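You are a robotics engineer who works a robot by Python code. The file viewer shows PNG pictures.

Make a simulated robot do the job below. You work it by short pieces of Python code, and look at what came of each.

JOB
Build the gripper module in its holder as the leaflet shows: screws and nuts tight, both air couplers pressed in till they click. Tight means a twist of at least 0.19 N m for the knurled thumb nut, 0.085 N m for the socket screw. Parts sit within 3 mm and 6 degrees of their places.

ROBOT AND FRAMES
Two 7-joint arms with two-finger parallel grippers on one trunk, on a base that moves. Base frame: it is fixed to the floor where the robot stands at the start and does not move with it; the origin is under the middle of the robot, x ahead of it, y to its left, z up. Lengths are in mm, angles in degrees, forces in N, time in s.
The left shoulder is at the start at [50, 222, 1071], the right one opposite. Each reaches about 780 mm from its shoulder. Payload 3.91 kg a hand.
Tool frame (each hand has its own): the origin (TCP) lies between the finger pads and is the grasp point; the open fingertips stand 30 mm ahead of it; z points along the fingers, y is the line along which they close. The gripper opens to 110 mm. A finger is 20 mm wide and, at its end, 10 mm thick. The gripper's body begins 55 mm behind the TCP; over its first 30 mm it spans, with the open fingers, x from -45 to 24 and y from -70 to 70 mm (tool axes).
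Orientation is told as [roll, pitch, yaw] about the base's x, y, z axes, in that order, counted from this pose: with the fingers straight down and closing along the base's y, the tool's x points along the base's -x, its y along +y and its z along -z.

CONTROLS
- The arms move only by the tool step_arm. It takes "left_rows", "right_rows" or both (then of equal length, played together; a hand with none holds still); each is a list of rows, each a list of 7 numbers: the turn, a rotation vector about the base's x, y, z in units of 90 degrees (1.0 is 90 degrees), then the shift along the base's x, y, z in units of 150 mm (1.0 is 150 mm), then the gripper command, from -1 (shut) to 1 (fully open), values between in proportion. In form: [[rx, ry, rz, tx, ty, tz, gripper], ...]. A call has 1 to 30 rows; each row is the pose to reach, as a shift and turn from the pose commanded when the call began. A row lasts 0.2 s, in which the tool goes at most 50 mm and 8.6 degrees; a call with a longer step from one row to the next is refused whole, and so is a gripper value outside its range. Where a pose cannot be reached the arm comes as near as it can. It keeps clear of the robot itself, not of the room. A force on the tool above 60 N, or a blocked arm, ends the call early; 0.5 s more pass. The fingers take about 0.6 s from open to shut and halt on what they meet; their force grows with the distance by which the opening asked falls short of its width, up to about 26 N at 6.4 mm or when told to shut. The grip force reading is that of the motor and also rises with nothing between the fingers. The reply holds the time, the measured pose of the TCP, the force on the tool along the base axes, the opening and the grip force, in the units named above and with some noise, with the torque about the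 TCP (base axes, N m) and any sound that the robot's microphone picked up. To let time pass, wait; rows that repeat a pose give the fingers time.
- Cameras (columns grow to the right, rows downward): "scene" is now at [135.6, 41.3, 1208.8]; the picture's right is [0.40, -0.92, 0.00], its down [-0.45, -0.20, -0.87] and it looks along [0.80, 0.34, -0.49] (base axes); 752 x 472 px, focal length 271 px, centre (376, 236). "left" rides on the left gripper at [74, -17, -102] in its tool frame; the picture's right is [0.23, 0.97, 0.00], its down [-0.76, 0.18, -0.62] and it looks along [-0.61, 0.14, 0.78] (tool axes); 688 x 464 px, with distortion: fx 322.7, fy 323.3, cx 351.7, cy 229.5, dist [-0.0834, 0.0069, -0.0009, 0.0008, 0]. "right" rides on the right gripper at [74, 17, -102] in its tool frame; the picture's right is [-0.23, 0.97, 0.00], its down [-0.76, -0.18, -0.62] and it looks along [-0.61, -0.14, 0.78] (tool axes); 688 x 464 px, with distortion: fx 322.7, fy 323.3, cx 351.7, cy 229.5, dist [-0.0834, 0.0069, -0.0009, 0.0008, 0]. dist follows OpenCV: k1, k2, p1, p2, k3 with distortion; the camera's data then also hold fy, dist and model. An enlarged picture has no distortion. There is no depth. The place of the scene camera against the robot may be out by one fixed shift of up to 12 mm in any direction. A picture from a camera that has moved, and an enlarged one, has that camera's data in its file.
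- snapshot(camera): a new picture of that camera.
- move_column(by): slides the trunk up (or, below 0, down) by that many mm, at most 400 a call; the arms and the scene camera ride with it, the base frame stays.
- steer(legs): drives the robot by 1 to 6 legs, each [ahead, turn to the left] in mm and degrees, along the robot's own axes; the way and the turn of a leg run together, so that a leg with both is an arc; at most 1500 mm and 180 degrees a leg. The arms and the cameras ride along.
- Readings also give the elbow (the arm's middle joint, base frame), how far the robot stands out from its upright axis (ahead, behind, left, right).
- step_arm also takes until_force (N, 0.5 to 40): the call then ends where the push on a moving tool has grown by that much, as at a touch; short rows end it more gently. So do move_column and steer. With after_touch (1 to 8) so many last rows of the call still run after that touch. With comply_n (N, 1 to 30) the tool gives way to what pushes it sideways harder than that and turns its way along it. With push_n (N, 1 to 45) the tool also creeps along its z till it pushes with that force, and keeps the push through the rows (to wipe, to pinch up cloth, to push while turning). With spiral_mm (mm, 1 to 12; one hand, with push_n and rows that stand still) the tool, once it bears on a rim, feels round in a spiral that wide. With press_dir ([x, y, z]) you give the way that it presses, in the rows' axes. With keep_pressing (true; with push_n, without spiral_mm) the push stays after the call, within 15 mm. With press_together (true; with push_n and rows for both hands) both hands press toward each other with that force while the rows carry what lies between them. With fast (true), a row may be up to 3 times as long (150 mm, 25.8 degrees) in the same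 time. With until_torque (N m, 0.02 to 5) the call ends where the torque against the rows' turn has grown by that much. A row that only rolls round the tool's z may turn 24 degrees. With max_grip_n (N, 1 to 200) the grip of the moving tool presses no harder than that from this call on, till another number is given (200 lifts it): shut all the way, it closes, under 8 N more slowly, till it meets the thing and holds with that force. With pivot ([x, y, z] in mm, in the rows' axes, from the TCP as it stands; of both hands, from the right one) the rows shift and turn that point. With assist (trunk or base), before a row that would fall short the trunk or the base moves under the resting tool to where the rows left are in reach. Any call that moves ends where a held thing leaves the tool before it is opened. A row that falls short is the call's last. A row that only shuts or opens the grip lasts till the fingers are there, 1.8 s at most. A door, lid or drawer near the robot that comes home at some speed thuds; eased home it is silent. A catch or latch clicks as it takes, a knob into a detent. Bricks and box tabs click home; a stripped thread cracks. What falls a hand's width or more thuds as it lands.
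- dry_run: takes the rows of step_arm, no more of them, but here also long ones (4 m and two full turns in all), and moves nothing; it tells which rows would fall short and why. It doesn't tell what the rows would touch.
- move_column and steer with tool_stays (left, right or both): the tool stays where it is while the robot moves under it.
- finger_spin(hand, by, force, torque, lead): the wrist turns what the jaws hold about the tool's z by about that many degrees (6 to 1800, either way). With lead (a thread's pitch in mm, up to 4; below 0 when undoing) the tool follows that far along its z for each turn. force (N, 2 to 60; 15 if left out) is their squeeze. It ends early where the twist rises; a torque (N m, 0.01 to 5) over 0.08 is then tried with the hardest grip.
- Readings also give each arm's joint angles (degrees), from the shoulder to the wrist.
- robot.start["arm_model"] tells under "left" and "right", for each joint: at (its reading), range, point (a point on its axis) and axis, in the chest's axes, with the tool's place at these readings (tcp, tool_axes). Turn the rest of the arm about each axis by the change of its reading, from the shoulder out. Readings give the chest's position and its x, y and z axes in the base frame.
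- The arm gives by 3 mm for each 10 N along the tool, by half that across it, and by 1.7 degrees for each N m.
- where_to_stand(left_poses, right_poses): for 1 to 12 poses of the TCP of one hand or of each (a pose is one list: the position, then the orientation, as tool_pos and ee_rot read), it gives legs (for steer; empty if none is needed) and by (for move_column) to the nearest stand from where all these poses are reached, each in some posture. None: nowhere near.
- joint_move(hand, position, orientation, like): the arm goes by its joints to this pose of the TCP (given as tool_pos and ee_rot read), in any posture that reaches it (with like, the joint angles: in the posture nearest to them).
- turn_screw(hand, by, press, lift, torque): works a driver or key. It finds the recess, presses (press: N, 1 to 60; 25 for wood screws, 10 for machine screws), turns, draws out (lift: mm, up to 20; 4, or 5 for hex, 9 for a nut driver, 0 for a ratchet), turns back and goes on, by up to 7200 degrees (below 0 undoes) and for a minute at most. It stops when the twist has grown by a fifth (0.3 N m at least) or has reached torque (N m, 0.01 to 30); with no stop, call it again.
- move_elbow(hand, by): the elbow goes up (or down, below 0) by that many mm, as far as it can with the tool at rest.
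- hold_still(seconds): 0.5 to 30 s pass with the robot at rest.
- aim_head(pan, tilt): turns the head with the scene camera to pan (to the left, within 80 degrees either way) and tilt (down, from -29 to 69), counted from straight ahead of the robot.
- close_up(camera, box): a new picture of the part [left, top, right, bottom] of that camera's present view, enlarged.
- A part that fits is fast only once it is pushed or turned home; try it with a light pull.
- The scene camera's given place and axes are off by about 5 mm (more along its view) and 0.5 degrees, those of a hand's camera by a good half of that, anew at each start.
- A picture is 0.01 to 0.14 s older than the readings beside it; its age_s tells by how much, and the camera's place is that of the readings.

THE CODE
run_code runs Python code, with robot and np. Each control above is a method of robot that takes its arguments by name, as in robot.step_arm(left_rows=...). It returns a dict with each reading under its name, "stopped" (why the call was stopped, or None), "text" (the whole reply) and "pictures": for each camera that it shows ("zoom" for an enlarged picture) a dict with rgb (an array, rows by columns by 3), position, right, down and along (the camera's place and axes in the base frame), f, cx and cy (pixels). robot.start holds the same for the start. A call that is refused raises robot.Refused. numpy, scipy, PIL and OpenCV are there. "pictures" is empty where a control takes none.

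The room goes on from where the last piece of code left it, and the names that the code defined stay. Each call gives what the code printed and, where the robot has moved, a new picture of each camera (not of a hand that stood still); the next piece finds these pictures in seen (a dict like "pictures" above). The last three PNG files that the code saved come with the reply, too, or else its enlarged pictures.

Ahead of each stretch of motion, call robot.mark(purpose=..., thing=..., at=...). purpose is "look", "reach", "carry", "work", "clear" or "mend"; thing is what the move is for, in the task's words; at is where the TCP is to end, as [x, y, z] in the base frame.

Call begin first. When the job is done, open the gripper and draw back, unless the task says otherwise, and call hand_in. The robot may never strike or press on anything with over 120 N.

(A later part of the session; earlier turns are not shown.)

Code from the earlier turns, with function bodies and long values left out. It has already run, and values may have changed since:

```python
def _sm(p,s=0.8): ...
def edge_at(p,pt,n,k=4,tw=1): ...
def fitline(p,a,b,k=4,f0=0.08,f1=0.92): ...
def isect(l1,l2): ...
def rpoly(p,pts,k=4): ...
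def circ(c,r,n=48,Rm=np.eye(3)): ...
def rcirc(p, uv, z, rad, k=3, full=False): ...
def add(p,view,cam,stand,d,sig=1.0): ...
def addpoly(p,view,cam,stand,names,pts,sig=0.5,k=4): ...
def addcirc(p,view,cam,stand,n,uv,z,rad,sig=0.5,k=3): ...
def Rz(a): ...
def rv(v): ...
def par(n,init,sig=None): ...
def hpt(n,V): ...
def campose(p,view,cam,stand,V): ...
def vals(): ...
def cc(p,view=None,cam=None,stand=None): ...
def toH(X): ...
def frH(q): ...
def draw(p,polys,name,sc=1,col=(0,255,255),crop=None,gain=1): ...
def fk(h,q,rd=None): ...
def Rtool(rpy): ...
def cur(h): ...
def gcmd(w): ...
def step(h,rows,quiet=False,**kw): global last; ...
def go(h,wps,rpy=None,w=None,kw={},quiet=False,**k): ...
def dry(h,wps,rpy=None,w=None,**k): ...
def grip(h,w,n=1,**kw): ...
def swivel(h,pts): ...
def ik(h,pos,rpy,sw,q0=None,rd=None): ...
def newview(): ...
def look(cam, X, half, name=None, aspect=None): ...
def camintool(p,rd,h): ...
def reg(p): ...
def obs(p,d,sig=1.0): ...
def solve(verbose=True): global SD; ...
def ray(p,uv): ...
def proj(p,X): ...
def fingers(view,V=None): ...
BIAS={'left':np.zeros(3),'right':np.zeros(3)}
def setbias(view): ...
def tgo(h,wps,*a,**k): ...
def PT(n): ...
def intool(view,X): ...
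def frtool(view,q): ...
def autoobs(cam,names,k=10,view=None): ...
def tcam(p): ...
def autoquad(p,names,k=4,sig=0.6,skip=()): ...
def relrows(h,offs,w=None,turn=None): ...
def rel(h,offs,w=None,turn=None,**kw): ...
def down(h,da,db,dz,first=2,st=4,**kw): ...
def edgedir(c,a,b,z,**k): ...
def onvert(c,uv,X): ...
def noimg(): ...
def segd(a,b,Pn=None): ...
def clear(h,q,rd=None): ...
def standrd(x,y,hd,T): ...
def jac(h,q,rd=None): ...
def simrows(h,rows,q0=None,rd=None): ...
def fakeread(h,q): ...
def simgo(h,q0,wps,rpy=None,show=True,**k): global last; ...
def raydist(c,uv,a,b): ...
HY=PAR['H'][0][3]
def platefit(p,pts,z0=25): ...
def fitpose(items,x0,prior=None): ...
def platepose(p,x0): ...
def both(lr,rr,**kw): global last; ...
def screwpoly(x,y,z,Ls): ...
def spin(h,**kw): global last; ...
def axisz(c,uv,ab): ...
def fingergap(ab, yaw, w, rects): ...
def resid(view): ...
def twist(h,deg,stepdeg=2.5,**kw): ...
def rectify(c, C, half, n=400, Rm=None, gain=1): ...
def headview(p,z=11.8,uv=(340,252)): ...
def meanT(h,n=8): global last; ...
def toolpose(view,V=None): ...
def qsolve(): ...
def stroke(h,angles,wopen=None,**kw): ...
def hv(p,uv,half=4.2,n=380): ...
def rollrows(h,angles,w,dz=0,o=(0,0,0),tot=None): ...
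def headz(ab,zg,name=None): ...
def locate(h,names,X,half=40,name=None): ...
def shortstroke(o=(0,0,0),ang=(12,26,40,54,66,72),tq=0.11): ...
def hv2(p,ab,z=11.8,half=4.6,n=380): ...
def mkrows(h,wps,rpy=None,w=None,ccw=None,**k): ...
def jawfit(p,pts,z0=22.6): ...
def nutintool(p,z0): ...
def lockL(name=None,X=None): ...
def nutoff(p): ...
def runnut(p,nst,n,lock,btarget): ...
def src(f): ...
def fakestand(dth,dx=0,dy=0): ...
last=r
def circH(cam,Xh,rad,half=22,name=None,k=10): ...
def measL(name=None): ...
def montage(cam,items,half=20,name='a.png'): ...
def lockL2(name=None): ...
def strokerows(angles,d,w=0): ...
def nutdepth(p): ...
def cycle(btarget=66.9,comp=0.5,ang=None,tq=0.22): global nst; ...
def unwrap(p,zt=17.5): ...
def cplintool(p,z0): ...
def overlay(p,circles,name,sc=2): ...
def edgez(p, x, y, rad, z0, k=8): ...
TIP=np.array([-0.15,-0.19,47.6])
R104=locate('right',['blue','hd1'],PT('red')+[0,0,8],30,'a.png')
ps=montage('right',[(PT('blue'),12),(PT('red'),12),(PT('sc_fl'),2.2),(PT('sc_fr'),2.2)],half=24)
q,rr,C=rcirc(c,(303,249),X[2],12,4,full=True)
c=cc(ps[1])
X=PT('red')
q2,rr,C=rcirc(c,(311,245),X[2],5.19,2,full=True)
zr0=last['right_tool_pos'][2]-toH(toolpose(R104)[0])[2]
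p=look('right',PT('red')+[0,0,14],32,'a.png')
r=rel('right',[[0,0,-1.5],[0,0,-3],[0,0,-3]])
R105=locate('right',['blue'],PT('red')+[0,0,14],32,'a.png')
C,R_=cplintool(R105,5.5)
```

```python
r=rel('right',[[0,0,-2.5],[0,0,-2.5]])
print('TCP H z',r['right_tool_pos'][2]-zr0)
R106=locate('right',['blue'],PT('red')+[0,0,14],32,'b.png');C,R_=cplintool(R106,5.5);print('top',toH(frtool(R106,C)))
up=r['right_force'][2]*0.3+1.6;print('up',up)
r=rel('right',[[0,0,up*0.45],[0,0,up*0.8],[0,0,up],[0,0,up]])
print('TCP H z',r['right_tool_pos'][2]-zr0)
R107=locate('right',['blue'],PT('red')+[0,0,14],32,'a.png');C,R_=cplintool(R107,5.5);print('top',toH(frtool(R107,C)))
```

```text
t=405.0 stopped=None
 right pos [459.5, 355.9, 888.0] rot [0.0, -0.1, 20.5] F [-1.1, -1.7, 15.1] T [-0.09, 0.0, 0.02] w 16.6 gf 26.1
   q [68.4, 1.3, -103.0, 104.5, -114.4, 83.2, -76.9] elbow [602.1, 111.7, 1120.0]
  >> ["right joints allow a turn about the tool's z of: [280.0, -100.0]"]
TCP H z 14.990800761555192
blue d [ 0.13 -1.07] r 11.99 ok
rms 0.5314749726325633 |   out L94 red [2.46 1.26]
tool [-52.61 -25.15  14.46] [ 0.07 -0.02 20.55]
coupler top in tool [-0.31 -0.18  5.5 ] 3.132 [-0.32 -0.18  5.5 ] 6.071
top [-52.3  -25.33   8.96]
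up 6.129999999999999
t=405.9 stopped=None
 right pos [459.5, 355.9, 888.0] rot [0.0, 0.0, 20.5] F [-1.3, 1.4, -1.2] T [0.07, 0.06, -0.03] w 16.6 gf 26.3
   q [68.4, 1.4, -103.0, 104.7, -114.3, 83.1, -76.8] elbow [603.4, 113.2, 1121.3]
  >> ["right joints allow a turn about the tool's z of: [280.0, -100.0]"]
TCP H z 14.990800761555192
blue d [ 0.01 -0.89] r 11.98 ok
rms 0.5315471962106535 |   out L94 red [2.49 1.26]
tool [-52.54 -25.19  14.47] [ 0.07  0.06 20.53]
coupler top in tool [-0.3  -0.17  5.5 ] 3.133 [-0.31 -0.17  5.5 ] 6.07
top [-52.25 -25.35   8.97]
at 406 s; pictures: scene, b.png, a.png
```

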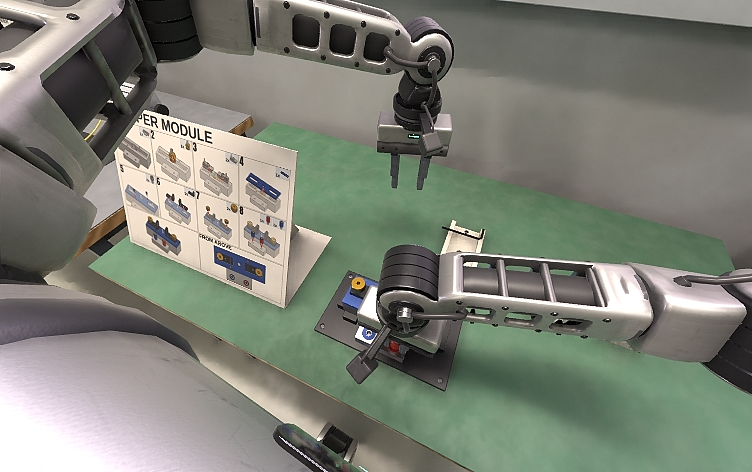

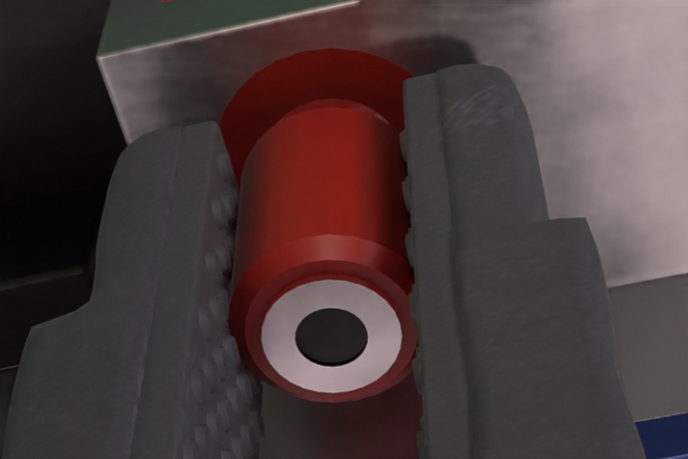

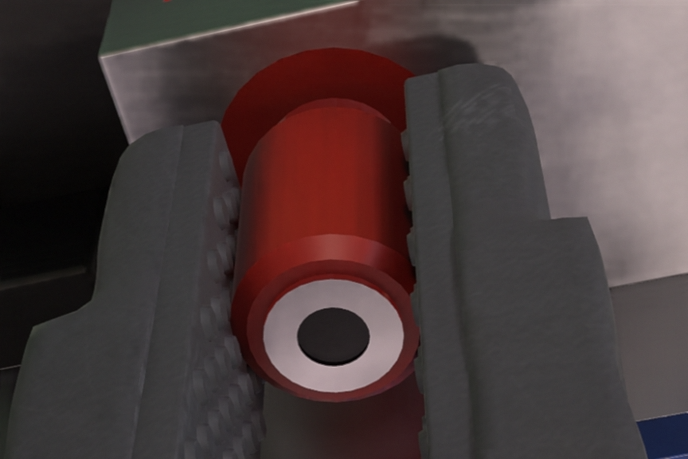

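```python
r=rel('right',[[0,0,1.1],[0,0,1.1],[0,0,1.1]])
print('TCP H z',r['right_tool_pos'][2]-zr0,[l for l in r['text'].split('\n') if 'mean' in l])
R108=locate('right',['blue'],PT('red')+[0,0,14],32,'a.png');C,R_=cplintool(R108,5.5);print('top',toH(frtool(R108,C)))
G=PT('cblue')+[0,0,5.5];p0=cur('right')[0]
wps=[p0+[0,0,62],frH([-20,-150,82]),G+[0,0,62]-BIAS['right'],G+[0,0,9]-BIAS['right']]
k=dict(vmax=42,ramp=3,ramp2=4,blend=30,rot_span=(0.1,0.85))
qs=simgo('right',None,wps,[0,0,-45],**k)
```

```text
t=406.6 stopped=None
 right pos [459.5, 355.9, 888.0] rot [0.1, 0.0, 20.5] F [-1.9, 2.1, -3.4] T [0.05, 0.07, 0.03] w 16.6 gf 26.2
   q [68.4, 1.4, -103.1, 104.7, -114.4, 83.1, -76.8] elbow [603.4, 113.2, 1121.3]
  >> ["right joints allow a turn about the tool's z of: [280.0, -100.0]"]
TCP H z 14.990800761555192 ['left_mean force: [0.17, 0.21, -0.11]', 'right_mean force: [-1.97, 3.14, -3.0]']
blue d [ 0.11 -0.86] r 11.99 ok
rms 0.5315696310485725 |   out L94 red [2.5  1.25]
tool [-52.56 -25.22  14.44] [ 0.12  0.06 20.53]
coupler top in tool [-0.31 -0.16  5.5 ] 3.132 [-0.32 -0.16  5.5 ] 6.072
top [-52.26 -25.37   8.94]
   [-51. -26.  55.] [  72.    2.  -99.  109. -110.   87.  -75.] sw -9 m 25 [538. 283. 236.]
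   [-33. -97.  78.] [  74.   16.  -95.  119. -108.   89.  -68.] sw -8 m 25 [612. 346. 307.]
   [  -3. -174.   79.] [  75.   33.  -94.  122. -107.   87.  -67.] sw -5 m 22 [650. 411. 383.]
   [  42. -245.   74.] [  75.   44.  -92.  117. -105.   84.  -70.] sw -2 m 27 [651. 471. 455.]
   [  87. -316.   69.] [  75.   51.  -90.  107. -103.   81.  -73.] sw -0 m 34 [651. 537. 530.]
   [ 131. -386.   63.] [  75.   53.  -89.   93. -100.   80.  -78.] sw 1 m 35 [651. 608. 605.]
   [ 142. -403.   21.] [  71.   51.  -90.   85. -101.   74.  -83.] sw 3 m 41 [651. 623. 622.]
   [ 142. -403.   10.] [  70.   50.  -90.   84. -101.   73.  -83.] sw 4 m 42 [651. 623. 622.]
at 407 s; pictures: scene, a.png
```

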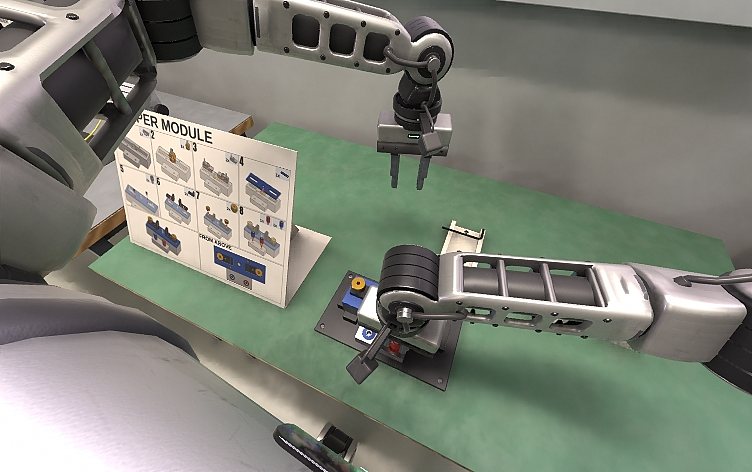

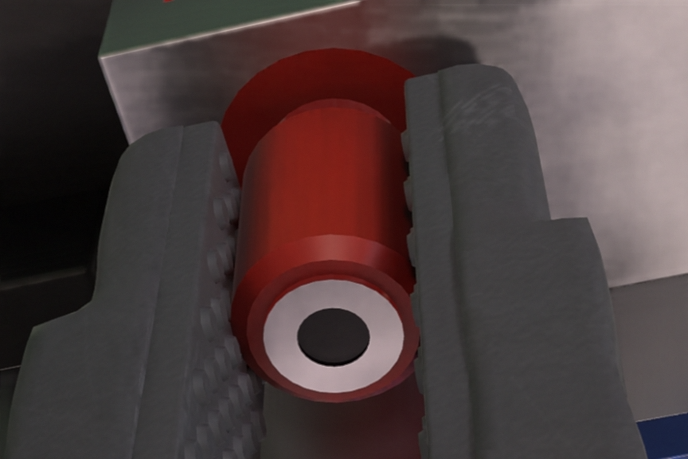

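```python
robot.mark(purpose='clear',thing='red air coupler',at=[float(v) for v in p0])
r=grip('right',32)
rows=mkrows('right',[cur('right')[0]+[0,0,62]]+wps[1:],[0,0,-45],**k);d=robot.dry_run(right_rows=rows)['text'];print(len(rows),d)
if r['right_gripper_width']>28 and d.startswith('every'):
    robot.mark(purpose='reach',thing='blue air coupler',at=[float(v) for v in G])
    r=step('right',rows)
    R109=locate('right',['cblue'],PT('cblue')-[0,0,12],40,'a.png');print(intool(R109,PT('cblue')));cplintool(R109,intool(R109,PT('cblue'))[2])
    s=look('scene',frH([-25,0,0]),110,'b.png')
```

```text
t=407.6 stopped=None
 right pos [459.6, 355.9, 888.0] rot [0.0, 0.1, 20.5] F [0.1, -0.5, 1.3] T [-0.03, 0.02, 0.0] w 31.8 gf 0.1
   q [68.4, 1.3, -103.1, 104.6, -114.3, 83.2, -76.7] elbow [603.6, 113.0, 1121.2]
  >> ["right joints allow a turn about the tool's z of: [280.0, -100.0]"]
15 every row is in reach
t=411.0 stopped=None
 right pos [773.6, 72.0, 885.3] rot [-0.2, -0.4, -45.1] F [-0.9, 0.4, 0.4] T [-0.01, -0.01, 0.01] w 31.8 gf 0.0
   q [69.3, 50.1, -89.5, 84.1, -102.3, 73.6, -82.7] elbow [587.4, -132.8, 1160.7]
  >> ["right joints allow a turn about the tool's z of: [260.0, -90.0]"]
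cblue d [-0.36 -1.41] r 3.15 ok
rms 0.5308006548393719 |   out L94 red [2.5  1.25]
tool [ 141.33 -402.98   11.63] [ -0.23  -0.41 -45.07]
[-1.25 -1.8  14.9 ]
coupler top in tool [-0.32 -0.5  14.9 ] 3.12 [-0.58 -0.43 14.9 ] 6.329
at 411 s; pictures: scene, right, a.png, b.png
```

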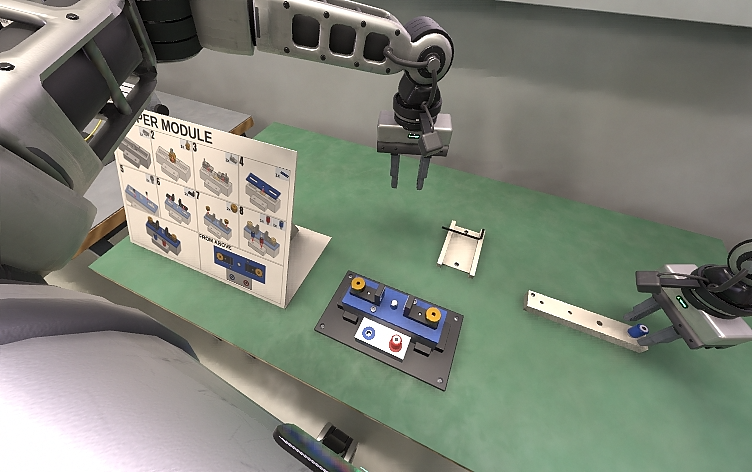

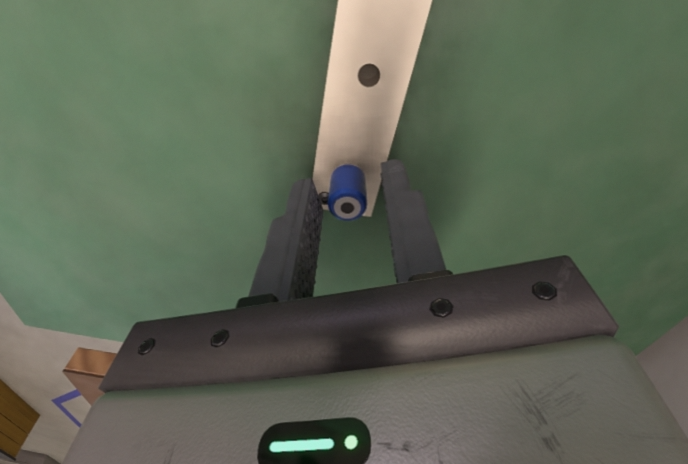

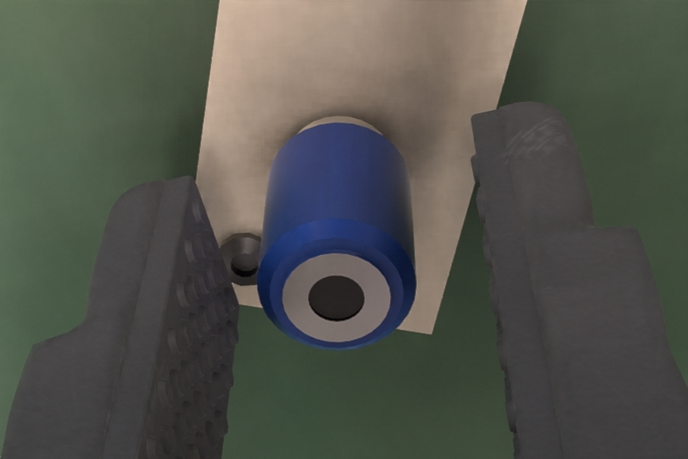

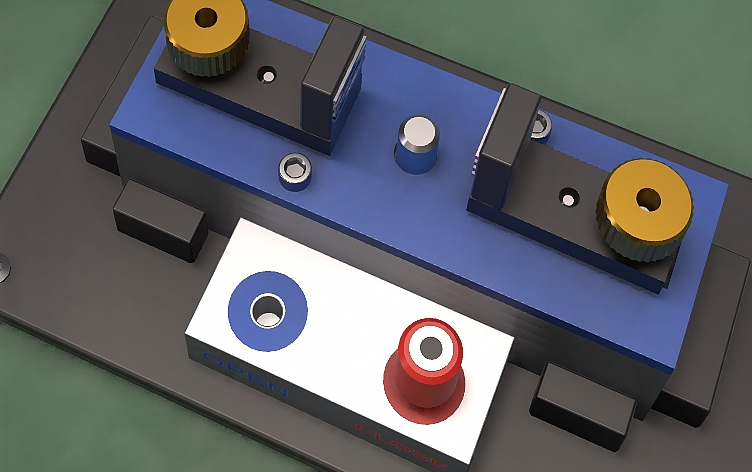

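```python
p=look('right',PT('cblue')-[0,0,12],40,'a.png');T=tcam(p)
q,R_,C=rcirc(T,(336,298),14.9,6.05,3,full=True);print(q,R_,C,p.get('age_s'))
T=tcam(R109);q,R_,C=rcirc(T,(336,298),14.9,6.05,3,full=True);print(q,R_,C)
print(cur('right'),p['position'],R109['position'],p['along'],R109['along'])
```

```text
[336.97 297.78] 6.056669221480867 [-1.27 -1.8  14.9 ] 0.102
[335.97 298.33] 6.057158044105043 [-1.27 -1.79 14.9 ]
(array([773.6,  72. , 885.3]), array([[ 0.71,  0.71, -0.  ],
       [-0.71,  0.71,  0.01],
       [ 0.01, -0.  ,  1.  ]])) [733.5 135.7 987.3] [733.5 135.7 987.3] [ 0.33 -0.54 -0.78] [ 0.33 -0.54 -0.78]
at 411 s; pictures: a.png
```

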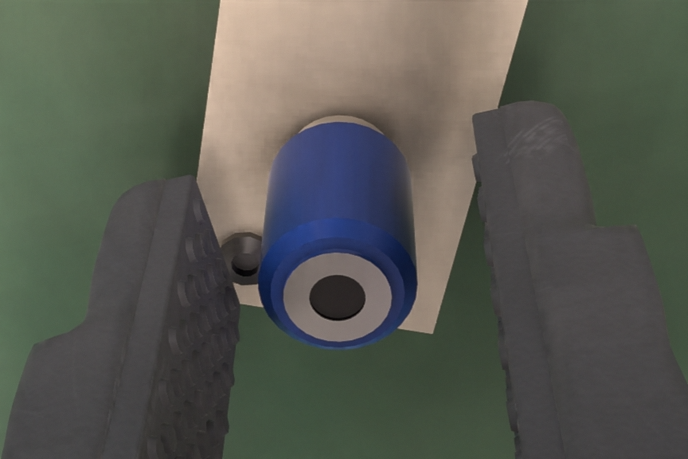

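```python
o=toH(PT('cblue')+[0,0,5.5])-toH(toolpose(R109)[0]);print(o)
r=rel('right',[o*[0.8,0.8,0.5],o])
newview();p=look('right',PT('cblue')-[0,0,12],32,'b.png');C,R_=cplintool(p,5.5)
if np.abs(C[:2]).max()<1.0 and abs(R_-6.06)<0.08:
    r=grip('right',0)
    newview();R110=look('right',PT('cblue')-[0,0,12],32,'a.png');C,R_=cplintool(R110,5.5);print(edgez(R110,C[0],C[1],9,29.5)-5.5)
```

```text
[-1.14 -2.   -9.38]
t=411.8 stopped=None
 right pos [772.5, 68.9, 875.4] rot [-0.2, -0.5, -45.0] F [-0.4, 0.3, -0.8] T [-0.02, -0.02, -0.01] w 31.8 gf 0.1
   q [68.4, 50.0, -89.8, 83.4, -102.7, 72.6, -83.1] elbow [586.1, -136.0, 1157.7]
  >> ["right joints allow a turn about the tool's z of: [260.0, -90.0]"]
coupler top in tool [0.46 0.02 5.5 ] 3.102 [0.45 0.02 5.5 ] 6.004
t=412.3 stopped=None
 right pos [772.5, 68.6, 875.2] rot [-0.2, -0.5, -45.0] F [0.4, 0.7, -0.1] T [0.01, 0.03, -0.01] w 16.4 gf 25.9
   q [68.4, 50.0, -89.8, 83.3, -102.7, 72.5, -83.1] elbow [586.1, -136.0, 1157.7]
  >> ["right joints allow a turn about the tool's z of: [260.0, -90.0]"]
coupler top in tool [ 0.26 -0.13  5.5 ] 3.116 [ 0.25 -0.13  5.5 ] 6.032
[24.65 24.65 24.7  24.65 26.45]
at 412 s; pictures: scene, right, b.png, a.png
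```

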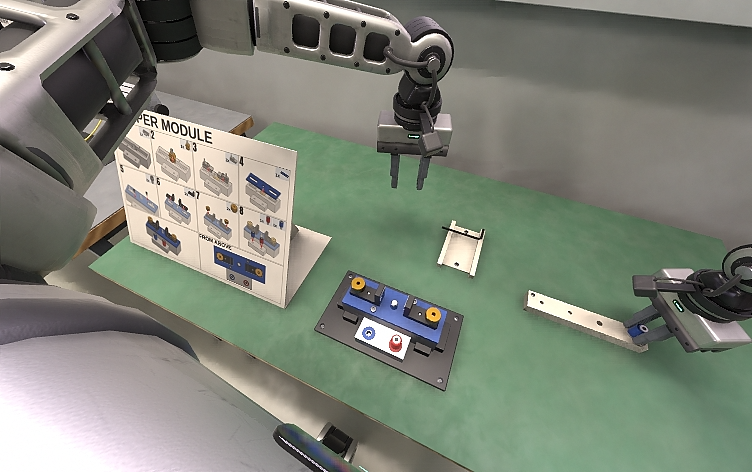

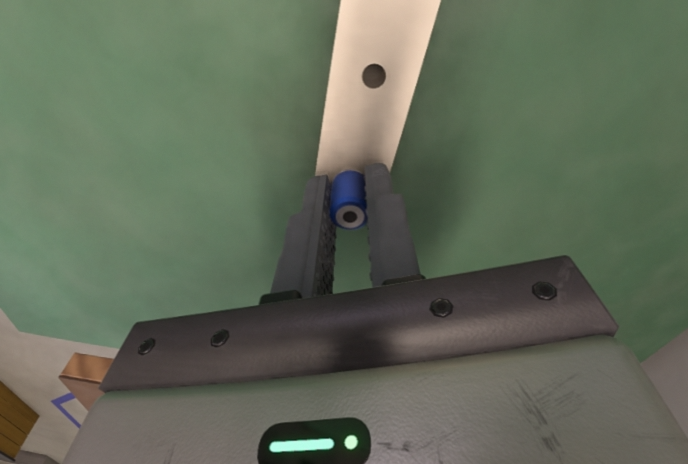

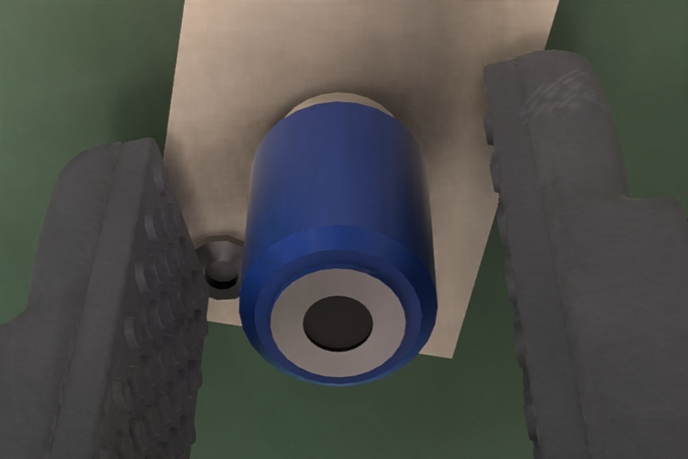

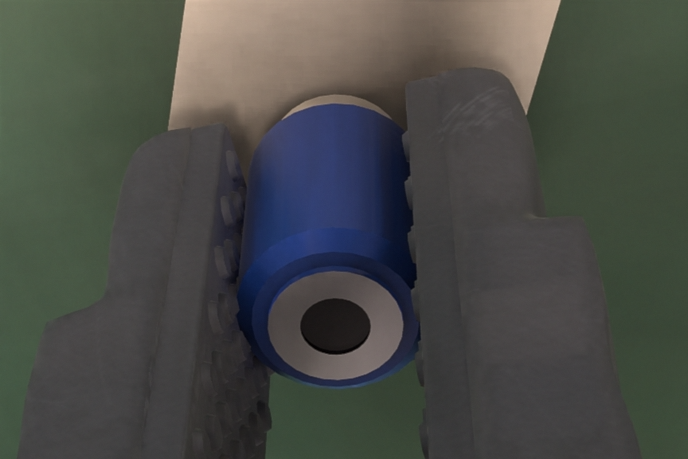

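```python
p0=cur('right')[0];Bp=np.array([0.3,1.2,0.0])
wps=[p0+[0,0,60],frH([-45,-140,78])-Bp,frH([-52,25,78])-Bp,frH([-52,25,50])-Bp]
k=dict(vmax=33,ramp=6,ramp2=5,blend=26,rot_span=(0.11,0.8))
rows=mkrows('right',wps,[0,0,HY],**k);print(len(rows),np.round(np.array(rows)[:5,2:6]*[90,150,150,150],1));d=robot.dry_run(right_rows=rows)['text'];print(d)
if len(rows)<=30 and d.startswith('every'):
    robot.mark(purpose='carry',thing='blue air coupler',at=[float(v) for v in frH([-52,25,14.5])])
    r=step('right',rows)
    R111=locate('right',['blue'],PT('blue')+[0,0,25],40,'a.png');C,R_=cplintool(R111,5.9)
    print(edgez(R111,C[0],C[1],9,29.9)-5.9,edgez(R111,C[0],C[1],4,48)-5.9,'port in tool',intool(R111,PT('blue')))
```

```text
22 [[  0.    0.    0.    5.3]
 [  0.    0.    0.   16. ]
 [  0.    0.    0.   31.9]
 [  0.   -4.2   2.9  52.2]
 [  3.1 -24.   16.4  61.5]]
every row is in reach
t=417.1 stopped=None
 right pos [443.6, 403.2, 923.5] rot [0.2, 0.2, 20.6] F [-0.3, 0.6, -0.4] T [0.01, 0.0, 0.01] w 16.4 gf 25.7
   q [70.5, -7.5, -98.3, 98.2, -109.9, 87.0, -76.6] elbow [588.7, 153.1, 1132.1]
  >> ["right joints allow a turn about the tool's z of: [270.0, -100.0]"]
blue d [ 1.18 -1.66] r 12.03 ok
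rms 0.5308975688352829 |   out L94 red [2.52 1.24]
tool [-51.1   23.96  50.13] [ 0.3   0.21 20.65]
coupler top in tool [-0.08 -0.2   5.9 ] 3.165 [-0.1  -0.21  5.9 ] 6.113
[24.95 24.9  24.95 24.95 24.95] [42.95 42.95 42.95 42.95 42.95] port in tool [ 0.65  0.68 72.11]
at 417 s; pictures: scene, right, a.png
```

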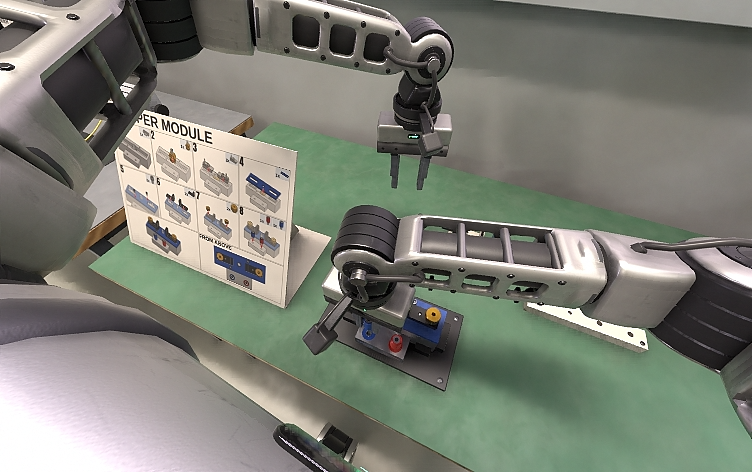

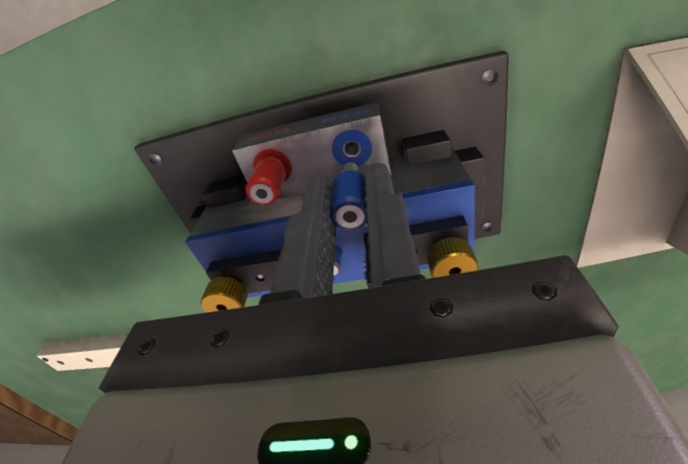

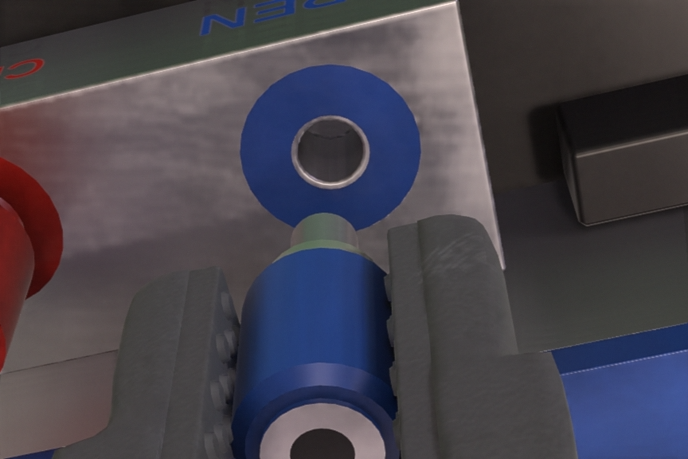

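```python
TIP=np.array([0.5,-0.15,47.9])
def redtop(p_half=22):
    X=frH([-52.2,-25.3,8.95]);p=look('right',X,p_half);c=cc(p);q,rr,C=rcirc(c,proj(c,X)[0],X[2],3.13,14,full=True);q,rr,C=rcirc(c,q,X[2],3.13,4,full=True);q,R_,C=rcirc(c,q,X[2],6.05,3,full=True);print('red top',toH(C),round(rr,2),round(R_,2));return p,q,R_
redtop()
o=toH(PT('blue')+[0,0,6.5])-toH(frtool(R111,TIP));print(o)
r=rel('right',[o*[f**0.7,f**0.7,f] for f in (0.18,0.52,0.84,1.0)])
newview();R112=look('right',PT('blue')+[0,0,8],30,'b.png');reg(R112);qsolve()
ps=montage('right',[(PT('blue'),12),(frH([-52.2,-25.3,8.95]),6.05),(PT('sc_fl'),2.2),(PT('sc_fr'),2.2)],half=24)
```

```text
red top [-52.23 -24.93   8.95] 3.12 6.03
[ -0.24   0.95 -17.71]
t=418.2 stopped=None
 right pos [443.1, 403.8, 907.5] rot [0.2, 0.2, 20.6] F [0.4, -0.5, 0.3] T [-0.02, -0.02, -0.04] w 16.4 gf 26.2
   q [69.1, -7.7, -100.1, 96.5, -111.3, 85.2, -77.3] elbow [586.4, 155.0, 1126.6]
  >> ["right joints allow a turn about the tool's z of: [270.0, -100.0]"]
rms 0.5312341275738247 |   out L94 red [2.53 1.24]
[335.51 235.08]
[343.28 233.56]
[320.66 243.44]
[357.14 239.82]
at 418 s; pictures: scene, right, b.png, a.png
```

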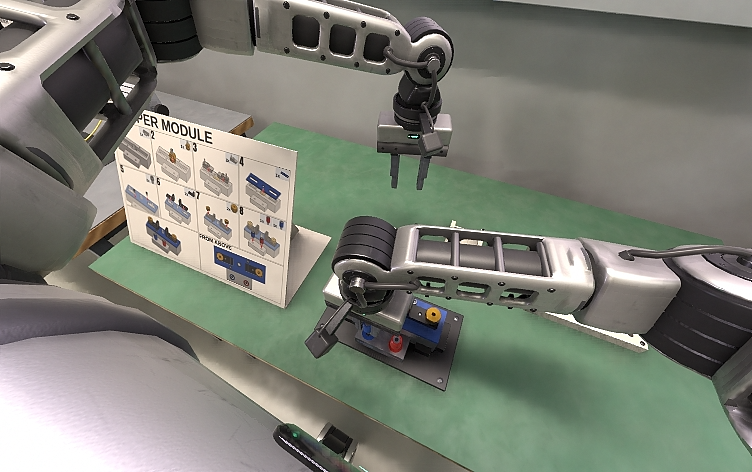

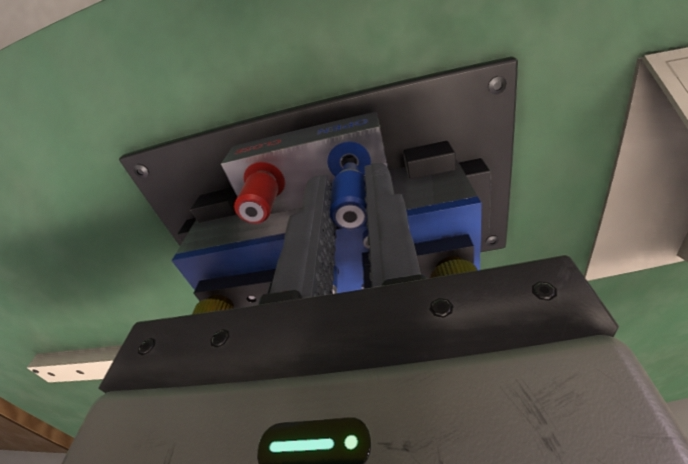

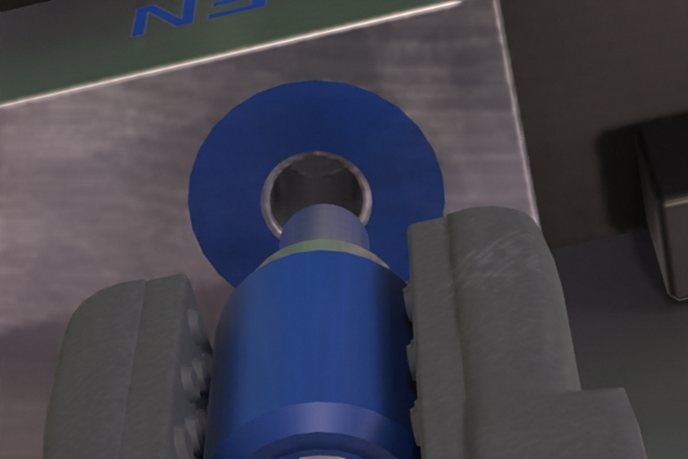

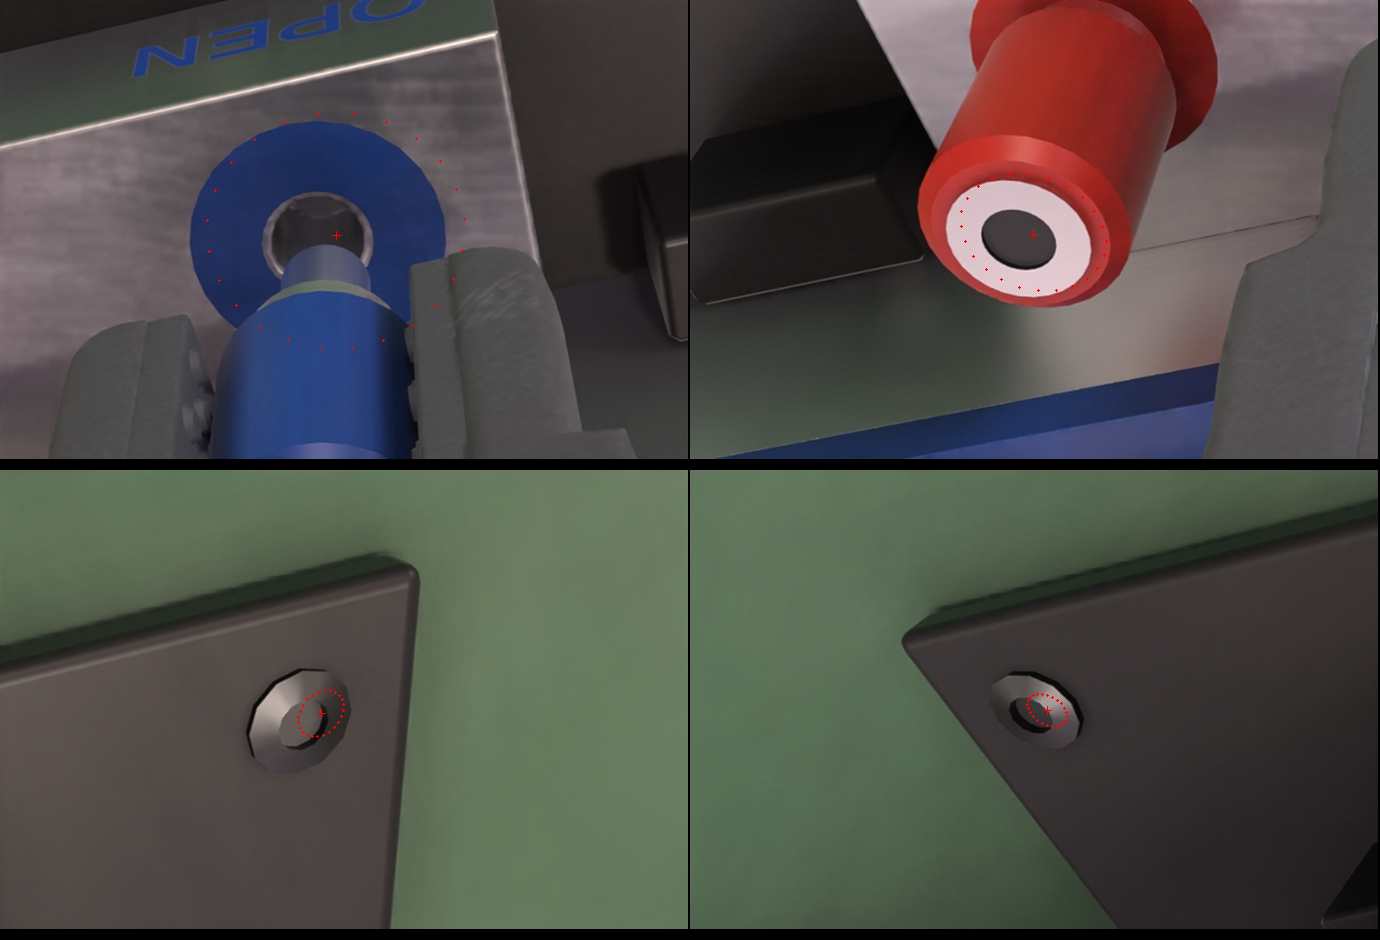

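```python
c=cc(ps[0]);X=PT('blue');q,rr,C=rcirc(c,(318,242),X[2],5.19,2,full=True);print(q,rr);q1,rr,C=rcirc(c,q,X[2],11.95,3,full=True);print(q1,rr)
obs(ps[0],{'blue':(q+q1)/2},0.8);obs(ps[2],{'sc_fl':(304,253)},1.5);obs(ps[3],{'sc_fr':(340.5,244.5)},1.5);qsolve()
print('tool',toH(toolpose(R112)[0]),'tip',toH(frtool(R112,TIP)),'port in tool',intool(R112,PT('blue')));redtop();print(R112.get('age_s'))
```

```text
[317.31 242.88] 5.1928807197498985
[317.33 242.92] 11.95299480114126
rms 0.531197826412694 |   out L94 red [2.53 1.23]
tool [-50.82  25.5   33.15] tip [-51.5   25.55 -14.75] port in tool [ 0.98 -0.72 55.13]
red top [-52.32 -24.78   8.95] 3.11 6.02
0.093
at 418 s; pictures: 1438_zoom.png
```

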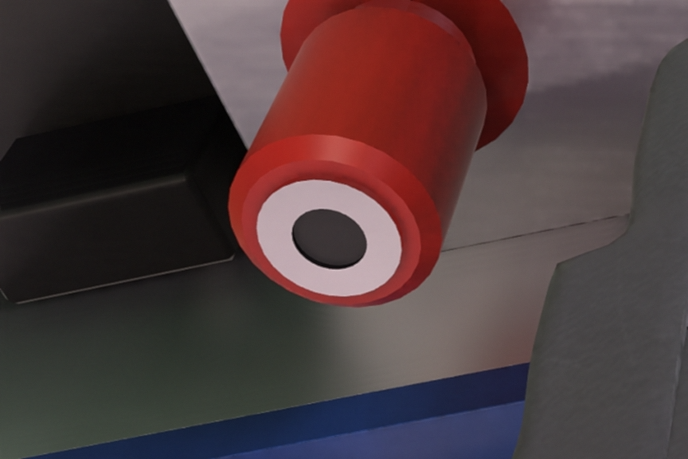

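```python
robot.mark(purpose='work',thing='blue air coupler',at=[float(v) for v in frH([-52,25,14.7])])
zr0=last['right_tool_pos'][2]-toH(toolpose(R112)[0])[2]
r=down('right',-0.5,-0.5,22,first=2.5,st=2.5,until_force=9)
print('TCP H z',r['right_tool_pos'][2]-zr0)
def lockR(name=None):
    newview();p=look('right',PT('blue')+[0,0,14],32,name);reg(p);qsolve();C,R_=cplintool(p,5.7);print('top (by readings)',toH(frtool(p,C)));redtop();return p
R113=lockR('a.png')
```

```text
t=420.0 stopped=stopped in row 6 (right hand): the force on the tool changed by as much as was asked; the commanded pose now lies on the row's line, as far along as the tool got
 right pos [441.6, 402.7, 899.6] rot [0.3, 0.1, 20.7] F [0.1, 0.2, 1.5] T [-0.04, -0.03, 0.0] w 16.4 gf 25.9
   q [68.5, -7.7, -101.0, 96.2, -112.0, 84.4, -77.2] elbow [587.1, 153.8, 1125.9]
  >> ["right joints allow a turn about the tool's z of: [270.0, -100.0]", "stopped in row 6 (right hand): the force on the tool changed by as much as was asked; the commanded pose now lies on the row's line, as far along as the tool got"]
TCP H z 25.251002433823373
rms 0.5310211266517737 |   out L94 red [2.52 1.23]
coupler top in tool [ 0.11 -0.14  5.7 ] 3.122 [ 0.09 -0.15  5.7 ] 6.049
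top (by readings) [-52.77  23.48  20.61]
red top [-51.93 -26.27   8.95] 3.13 6.05
at 420 s; pictures: scene, right, a.png
```

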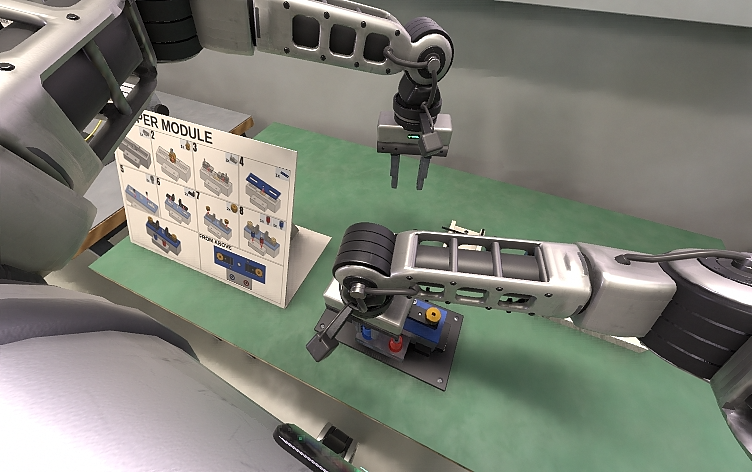

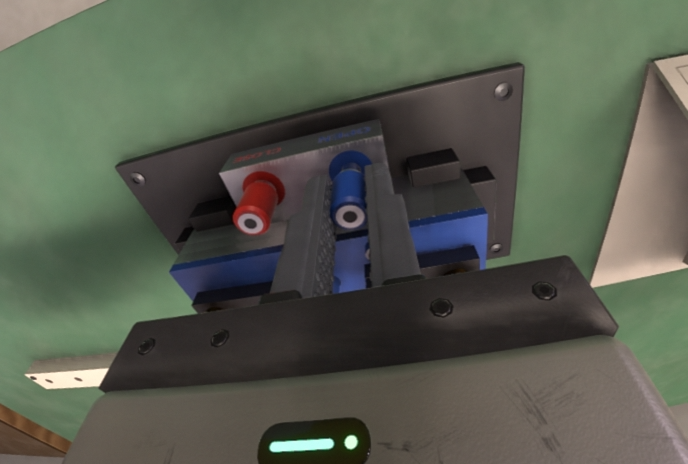

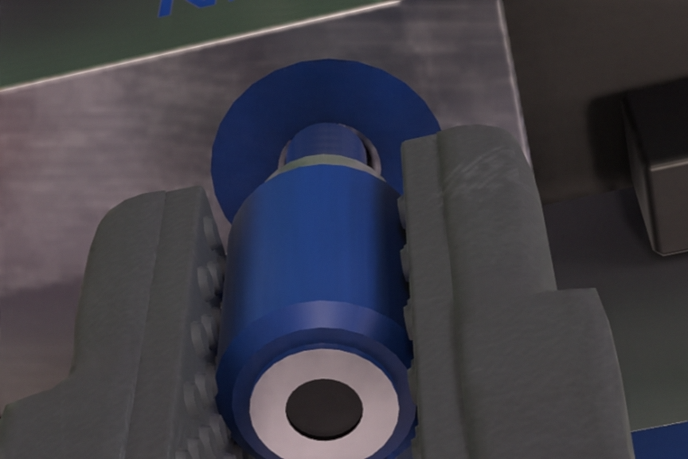

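```python
p=look('right',PT('blue')+[0,0,3],20);T=tcam(p)
for zp in (47.2,47.9,48.6):
    q,rr,C=rcirc(T,proj(T,[-0.6,0.2,zp])[0],zp,11.95,10,full=True);q,rr,C=rcirc(T,q,zp,11.95,3,full=True);print(zp,C,rr)
print(edgez(p,0.1,-0.15,4,48))
q,rr,C=rcirc(T,proj(T,[-0.6,0.2,47.9])[0],47.9,11.95,10,full=True);q,rr,C=rcirc(T,q,47.9,11.95,3,full=True)
overlay(p,[(C,11.95),(C,5.19),(TIP,4)],'a.png')
```

```text
47.2 [-0.59  0.07 47.2 ] 11.950999924165544
47.9 [-0.96 -0.02 47.9 ] 12.00627238304049
48.6 [-1.31 -0.11 48.6 ] 12.052434063645599
[48.45 48.45 48.45 48.5  48.5 ]
at 420 s; pictures: a.png
```

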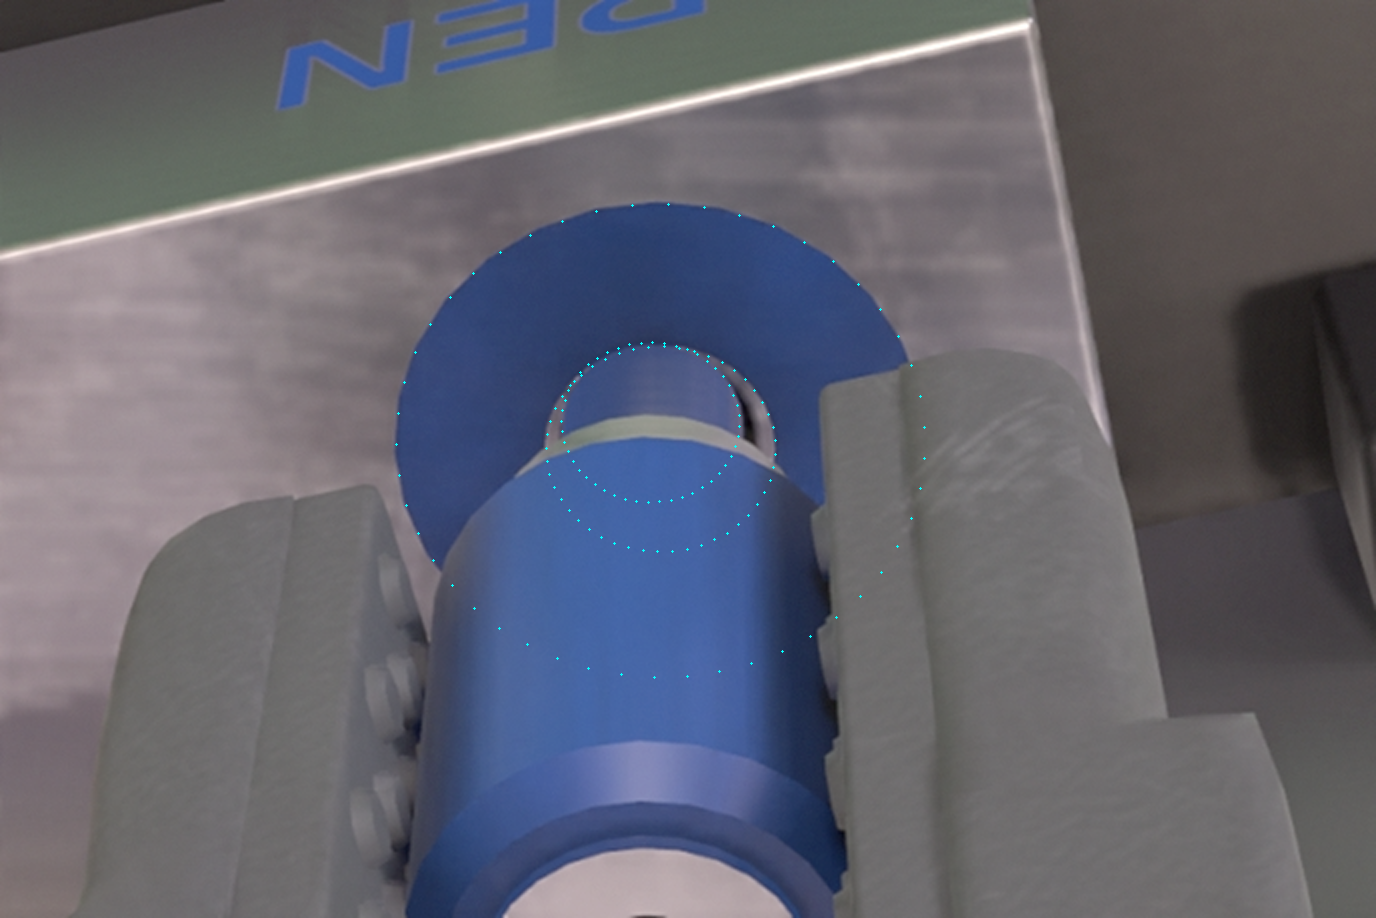

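```python
r=rel('right',[[0.8,0.1,0.3],[1.35,0.15,0],[1.35,0.15,-1.5],[1.35,0.15,-3.5]],until_force=6)
print('TCP H z',r['right_tool_pos'][2]-zr0)
R114=lockR('a.png')
```

```text
t=421.3 stopped=None
 right pos [443.0, 404.0, 896.0] rot [0.3, 0.2, 20.7] F [0.8, 0.0, 0.0] T [-0.04, 0.03, -0.02] w 16.4 gf 25.7
   q [68.2, -7.7, -101.4, 95.4, -112.2, 83.9, -77.8] elbow [585.9, 155.6, 1121.5]
  >> ["right joints allow a turn about the tool's z of: [240.0, -100.0]"]
TCP H z 21.65100243382335
rms 0.5311946872551471 |   out L94 red [2.53 1.23]
coupler top in tool [ 0.11 -0.14  5.7 ] 3.123 [ 0.11 -0.14  5.7 ] 6.045
top (by readings) [-51.16  23.8   16.24]
red top [-52.35 -25.87   8.95] 3.13 6.05
at 421 s; pictures: scene, right, a.png
```

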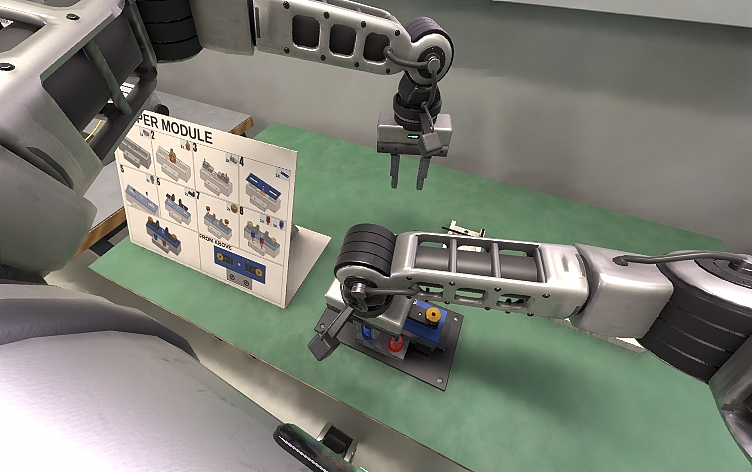

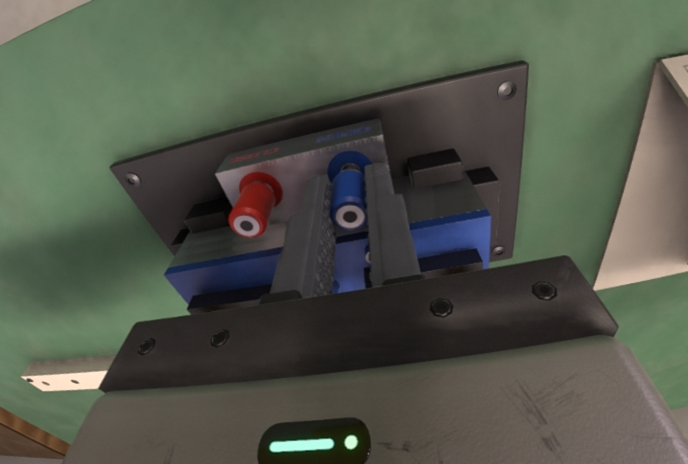

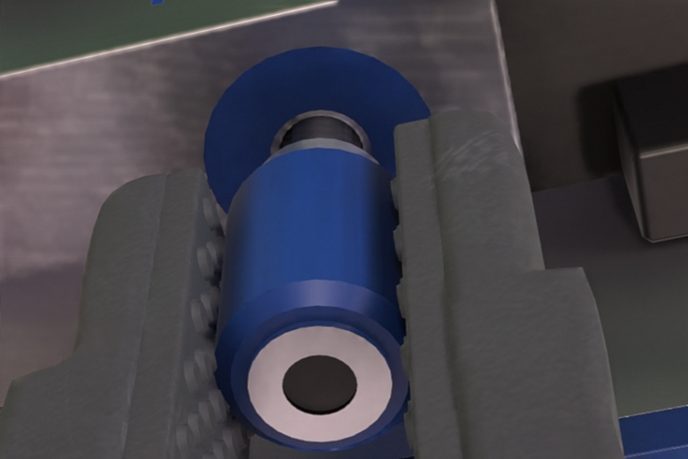

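```python
r=rel('right',[[0,0,-z] for z in (2.5,5,7.5,10,12,13.5,13.5)],until_force=18)
print('TCP H z',r['right_tool_pos'][2]-zr0,[l for l in r['text'].split('\n') if 'right_mean' in l])
R115=lockR('a.png')
```

```text
t=422.8 stopped=None
 right pos [441.7, 404.6, 888.7] rot [0.1, -0.1, 20.8] F [-0.8, -2.5, 14.6] T [-0.19, -0.19, 0.02] w 16.4 gf 26.4
   q [67.5, -8.1, -102.4, 94.6, -113.2, 83.3, -77.7] elbow [581.9, 157.8, 1120.5]
  >> ["right joints allow a turn about the tool's z of: [230.0, -100.0]", 'heard: snap']
TCP H z 14.351002433823396 []
rms 0.5311821305187023 |   out L94 red [2.53 1.23]
coupler top in tool [ 0.16 -0.12  5.7 ] 3.126 [ 0.15 -0.12  5.7 ] 6.053
top (by readings) [-51.68  25.11   9.15]
red top [-51.72 -25.15   8.95] 3.14 6.07
at 423 s; pictures: scene, right, a.png
```

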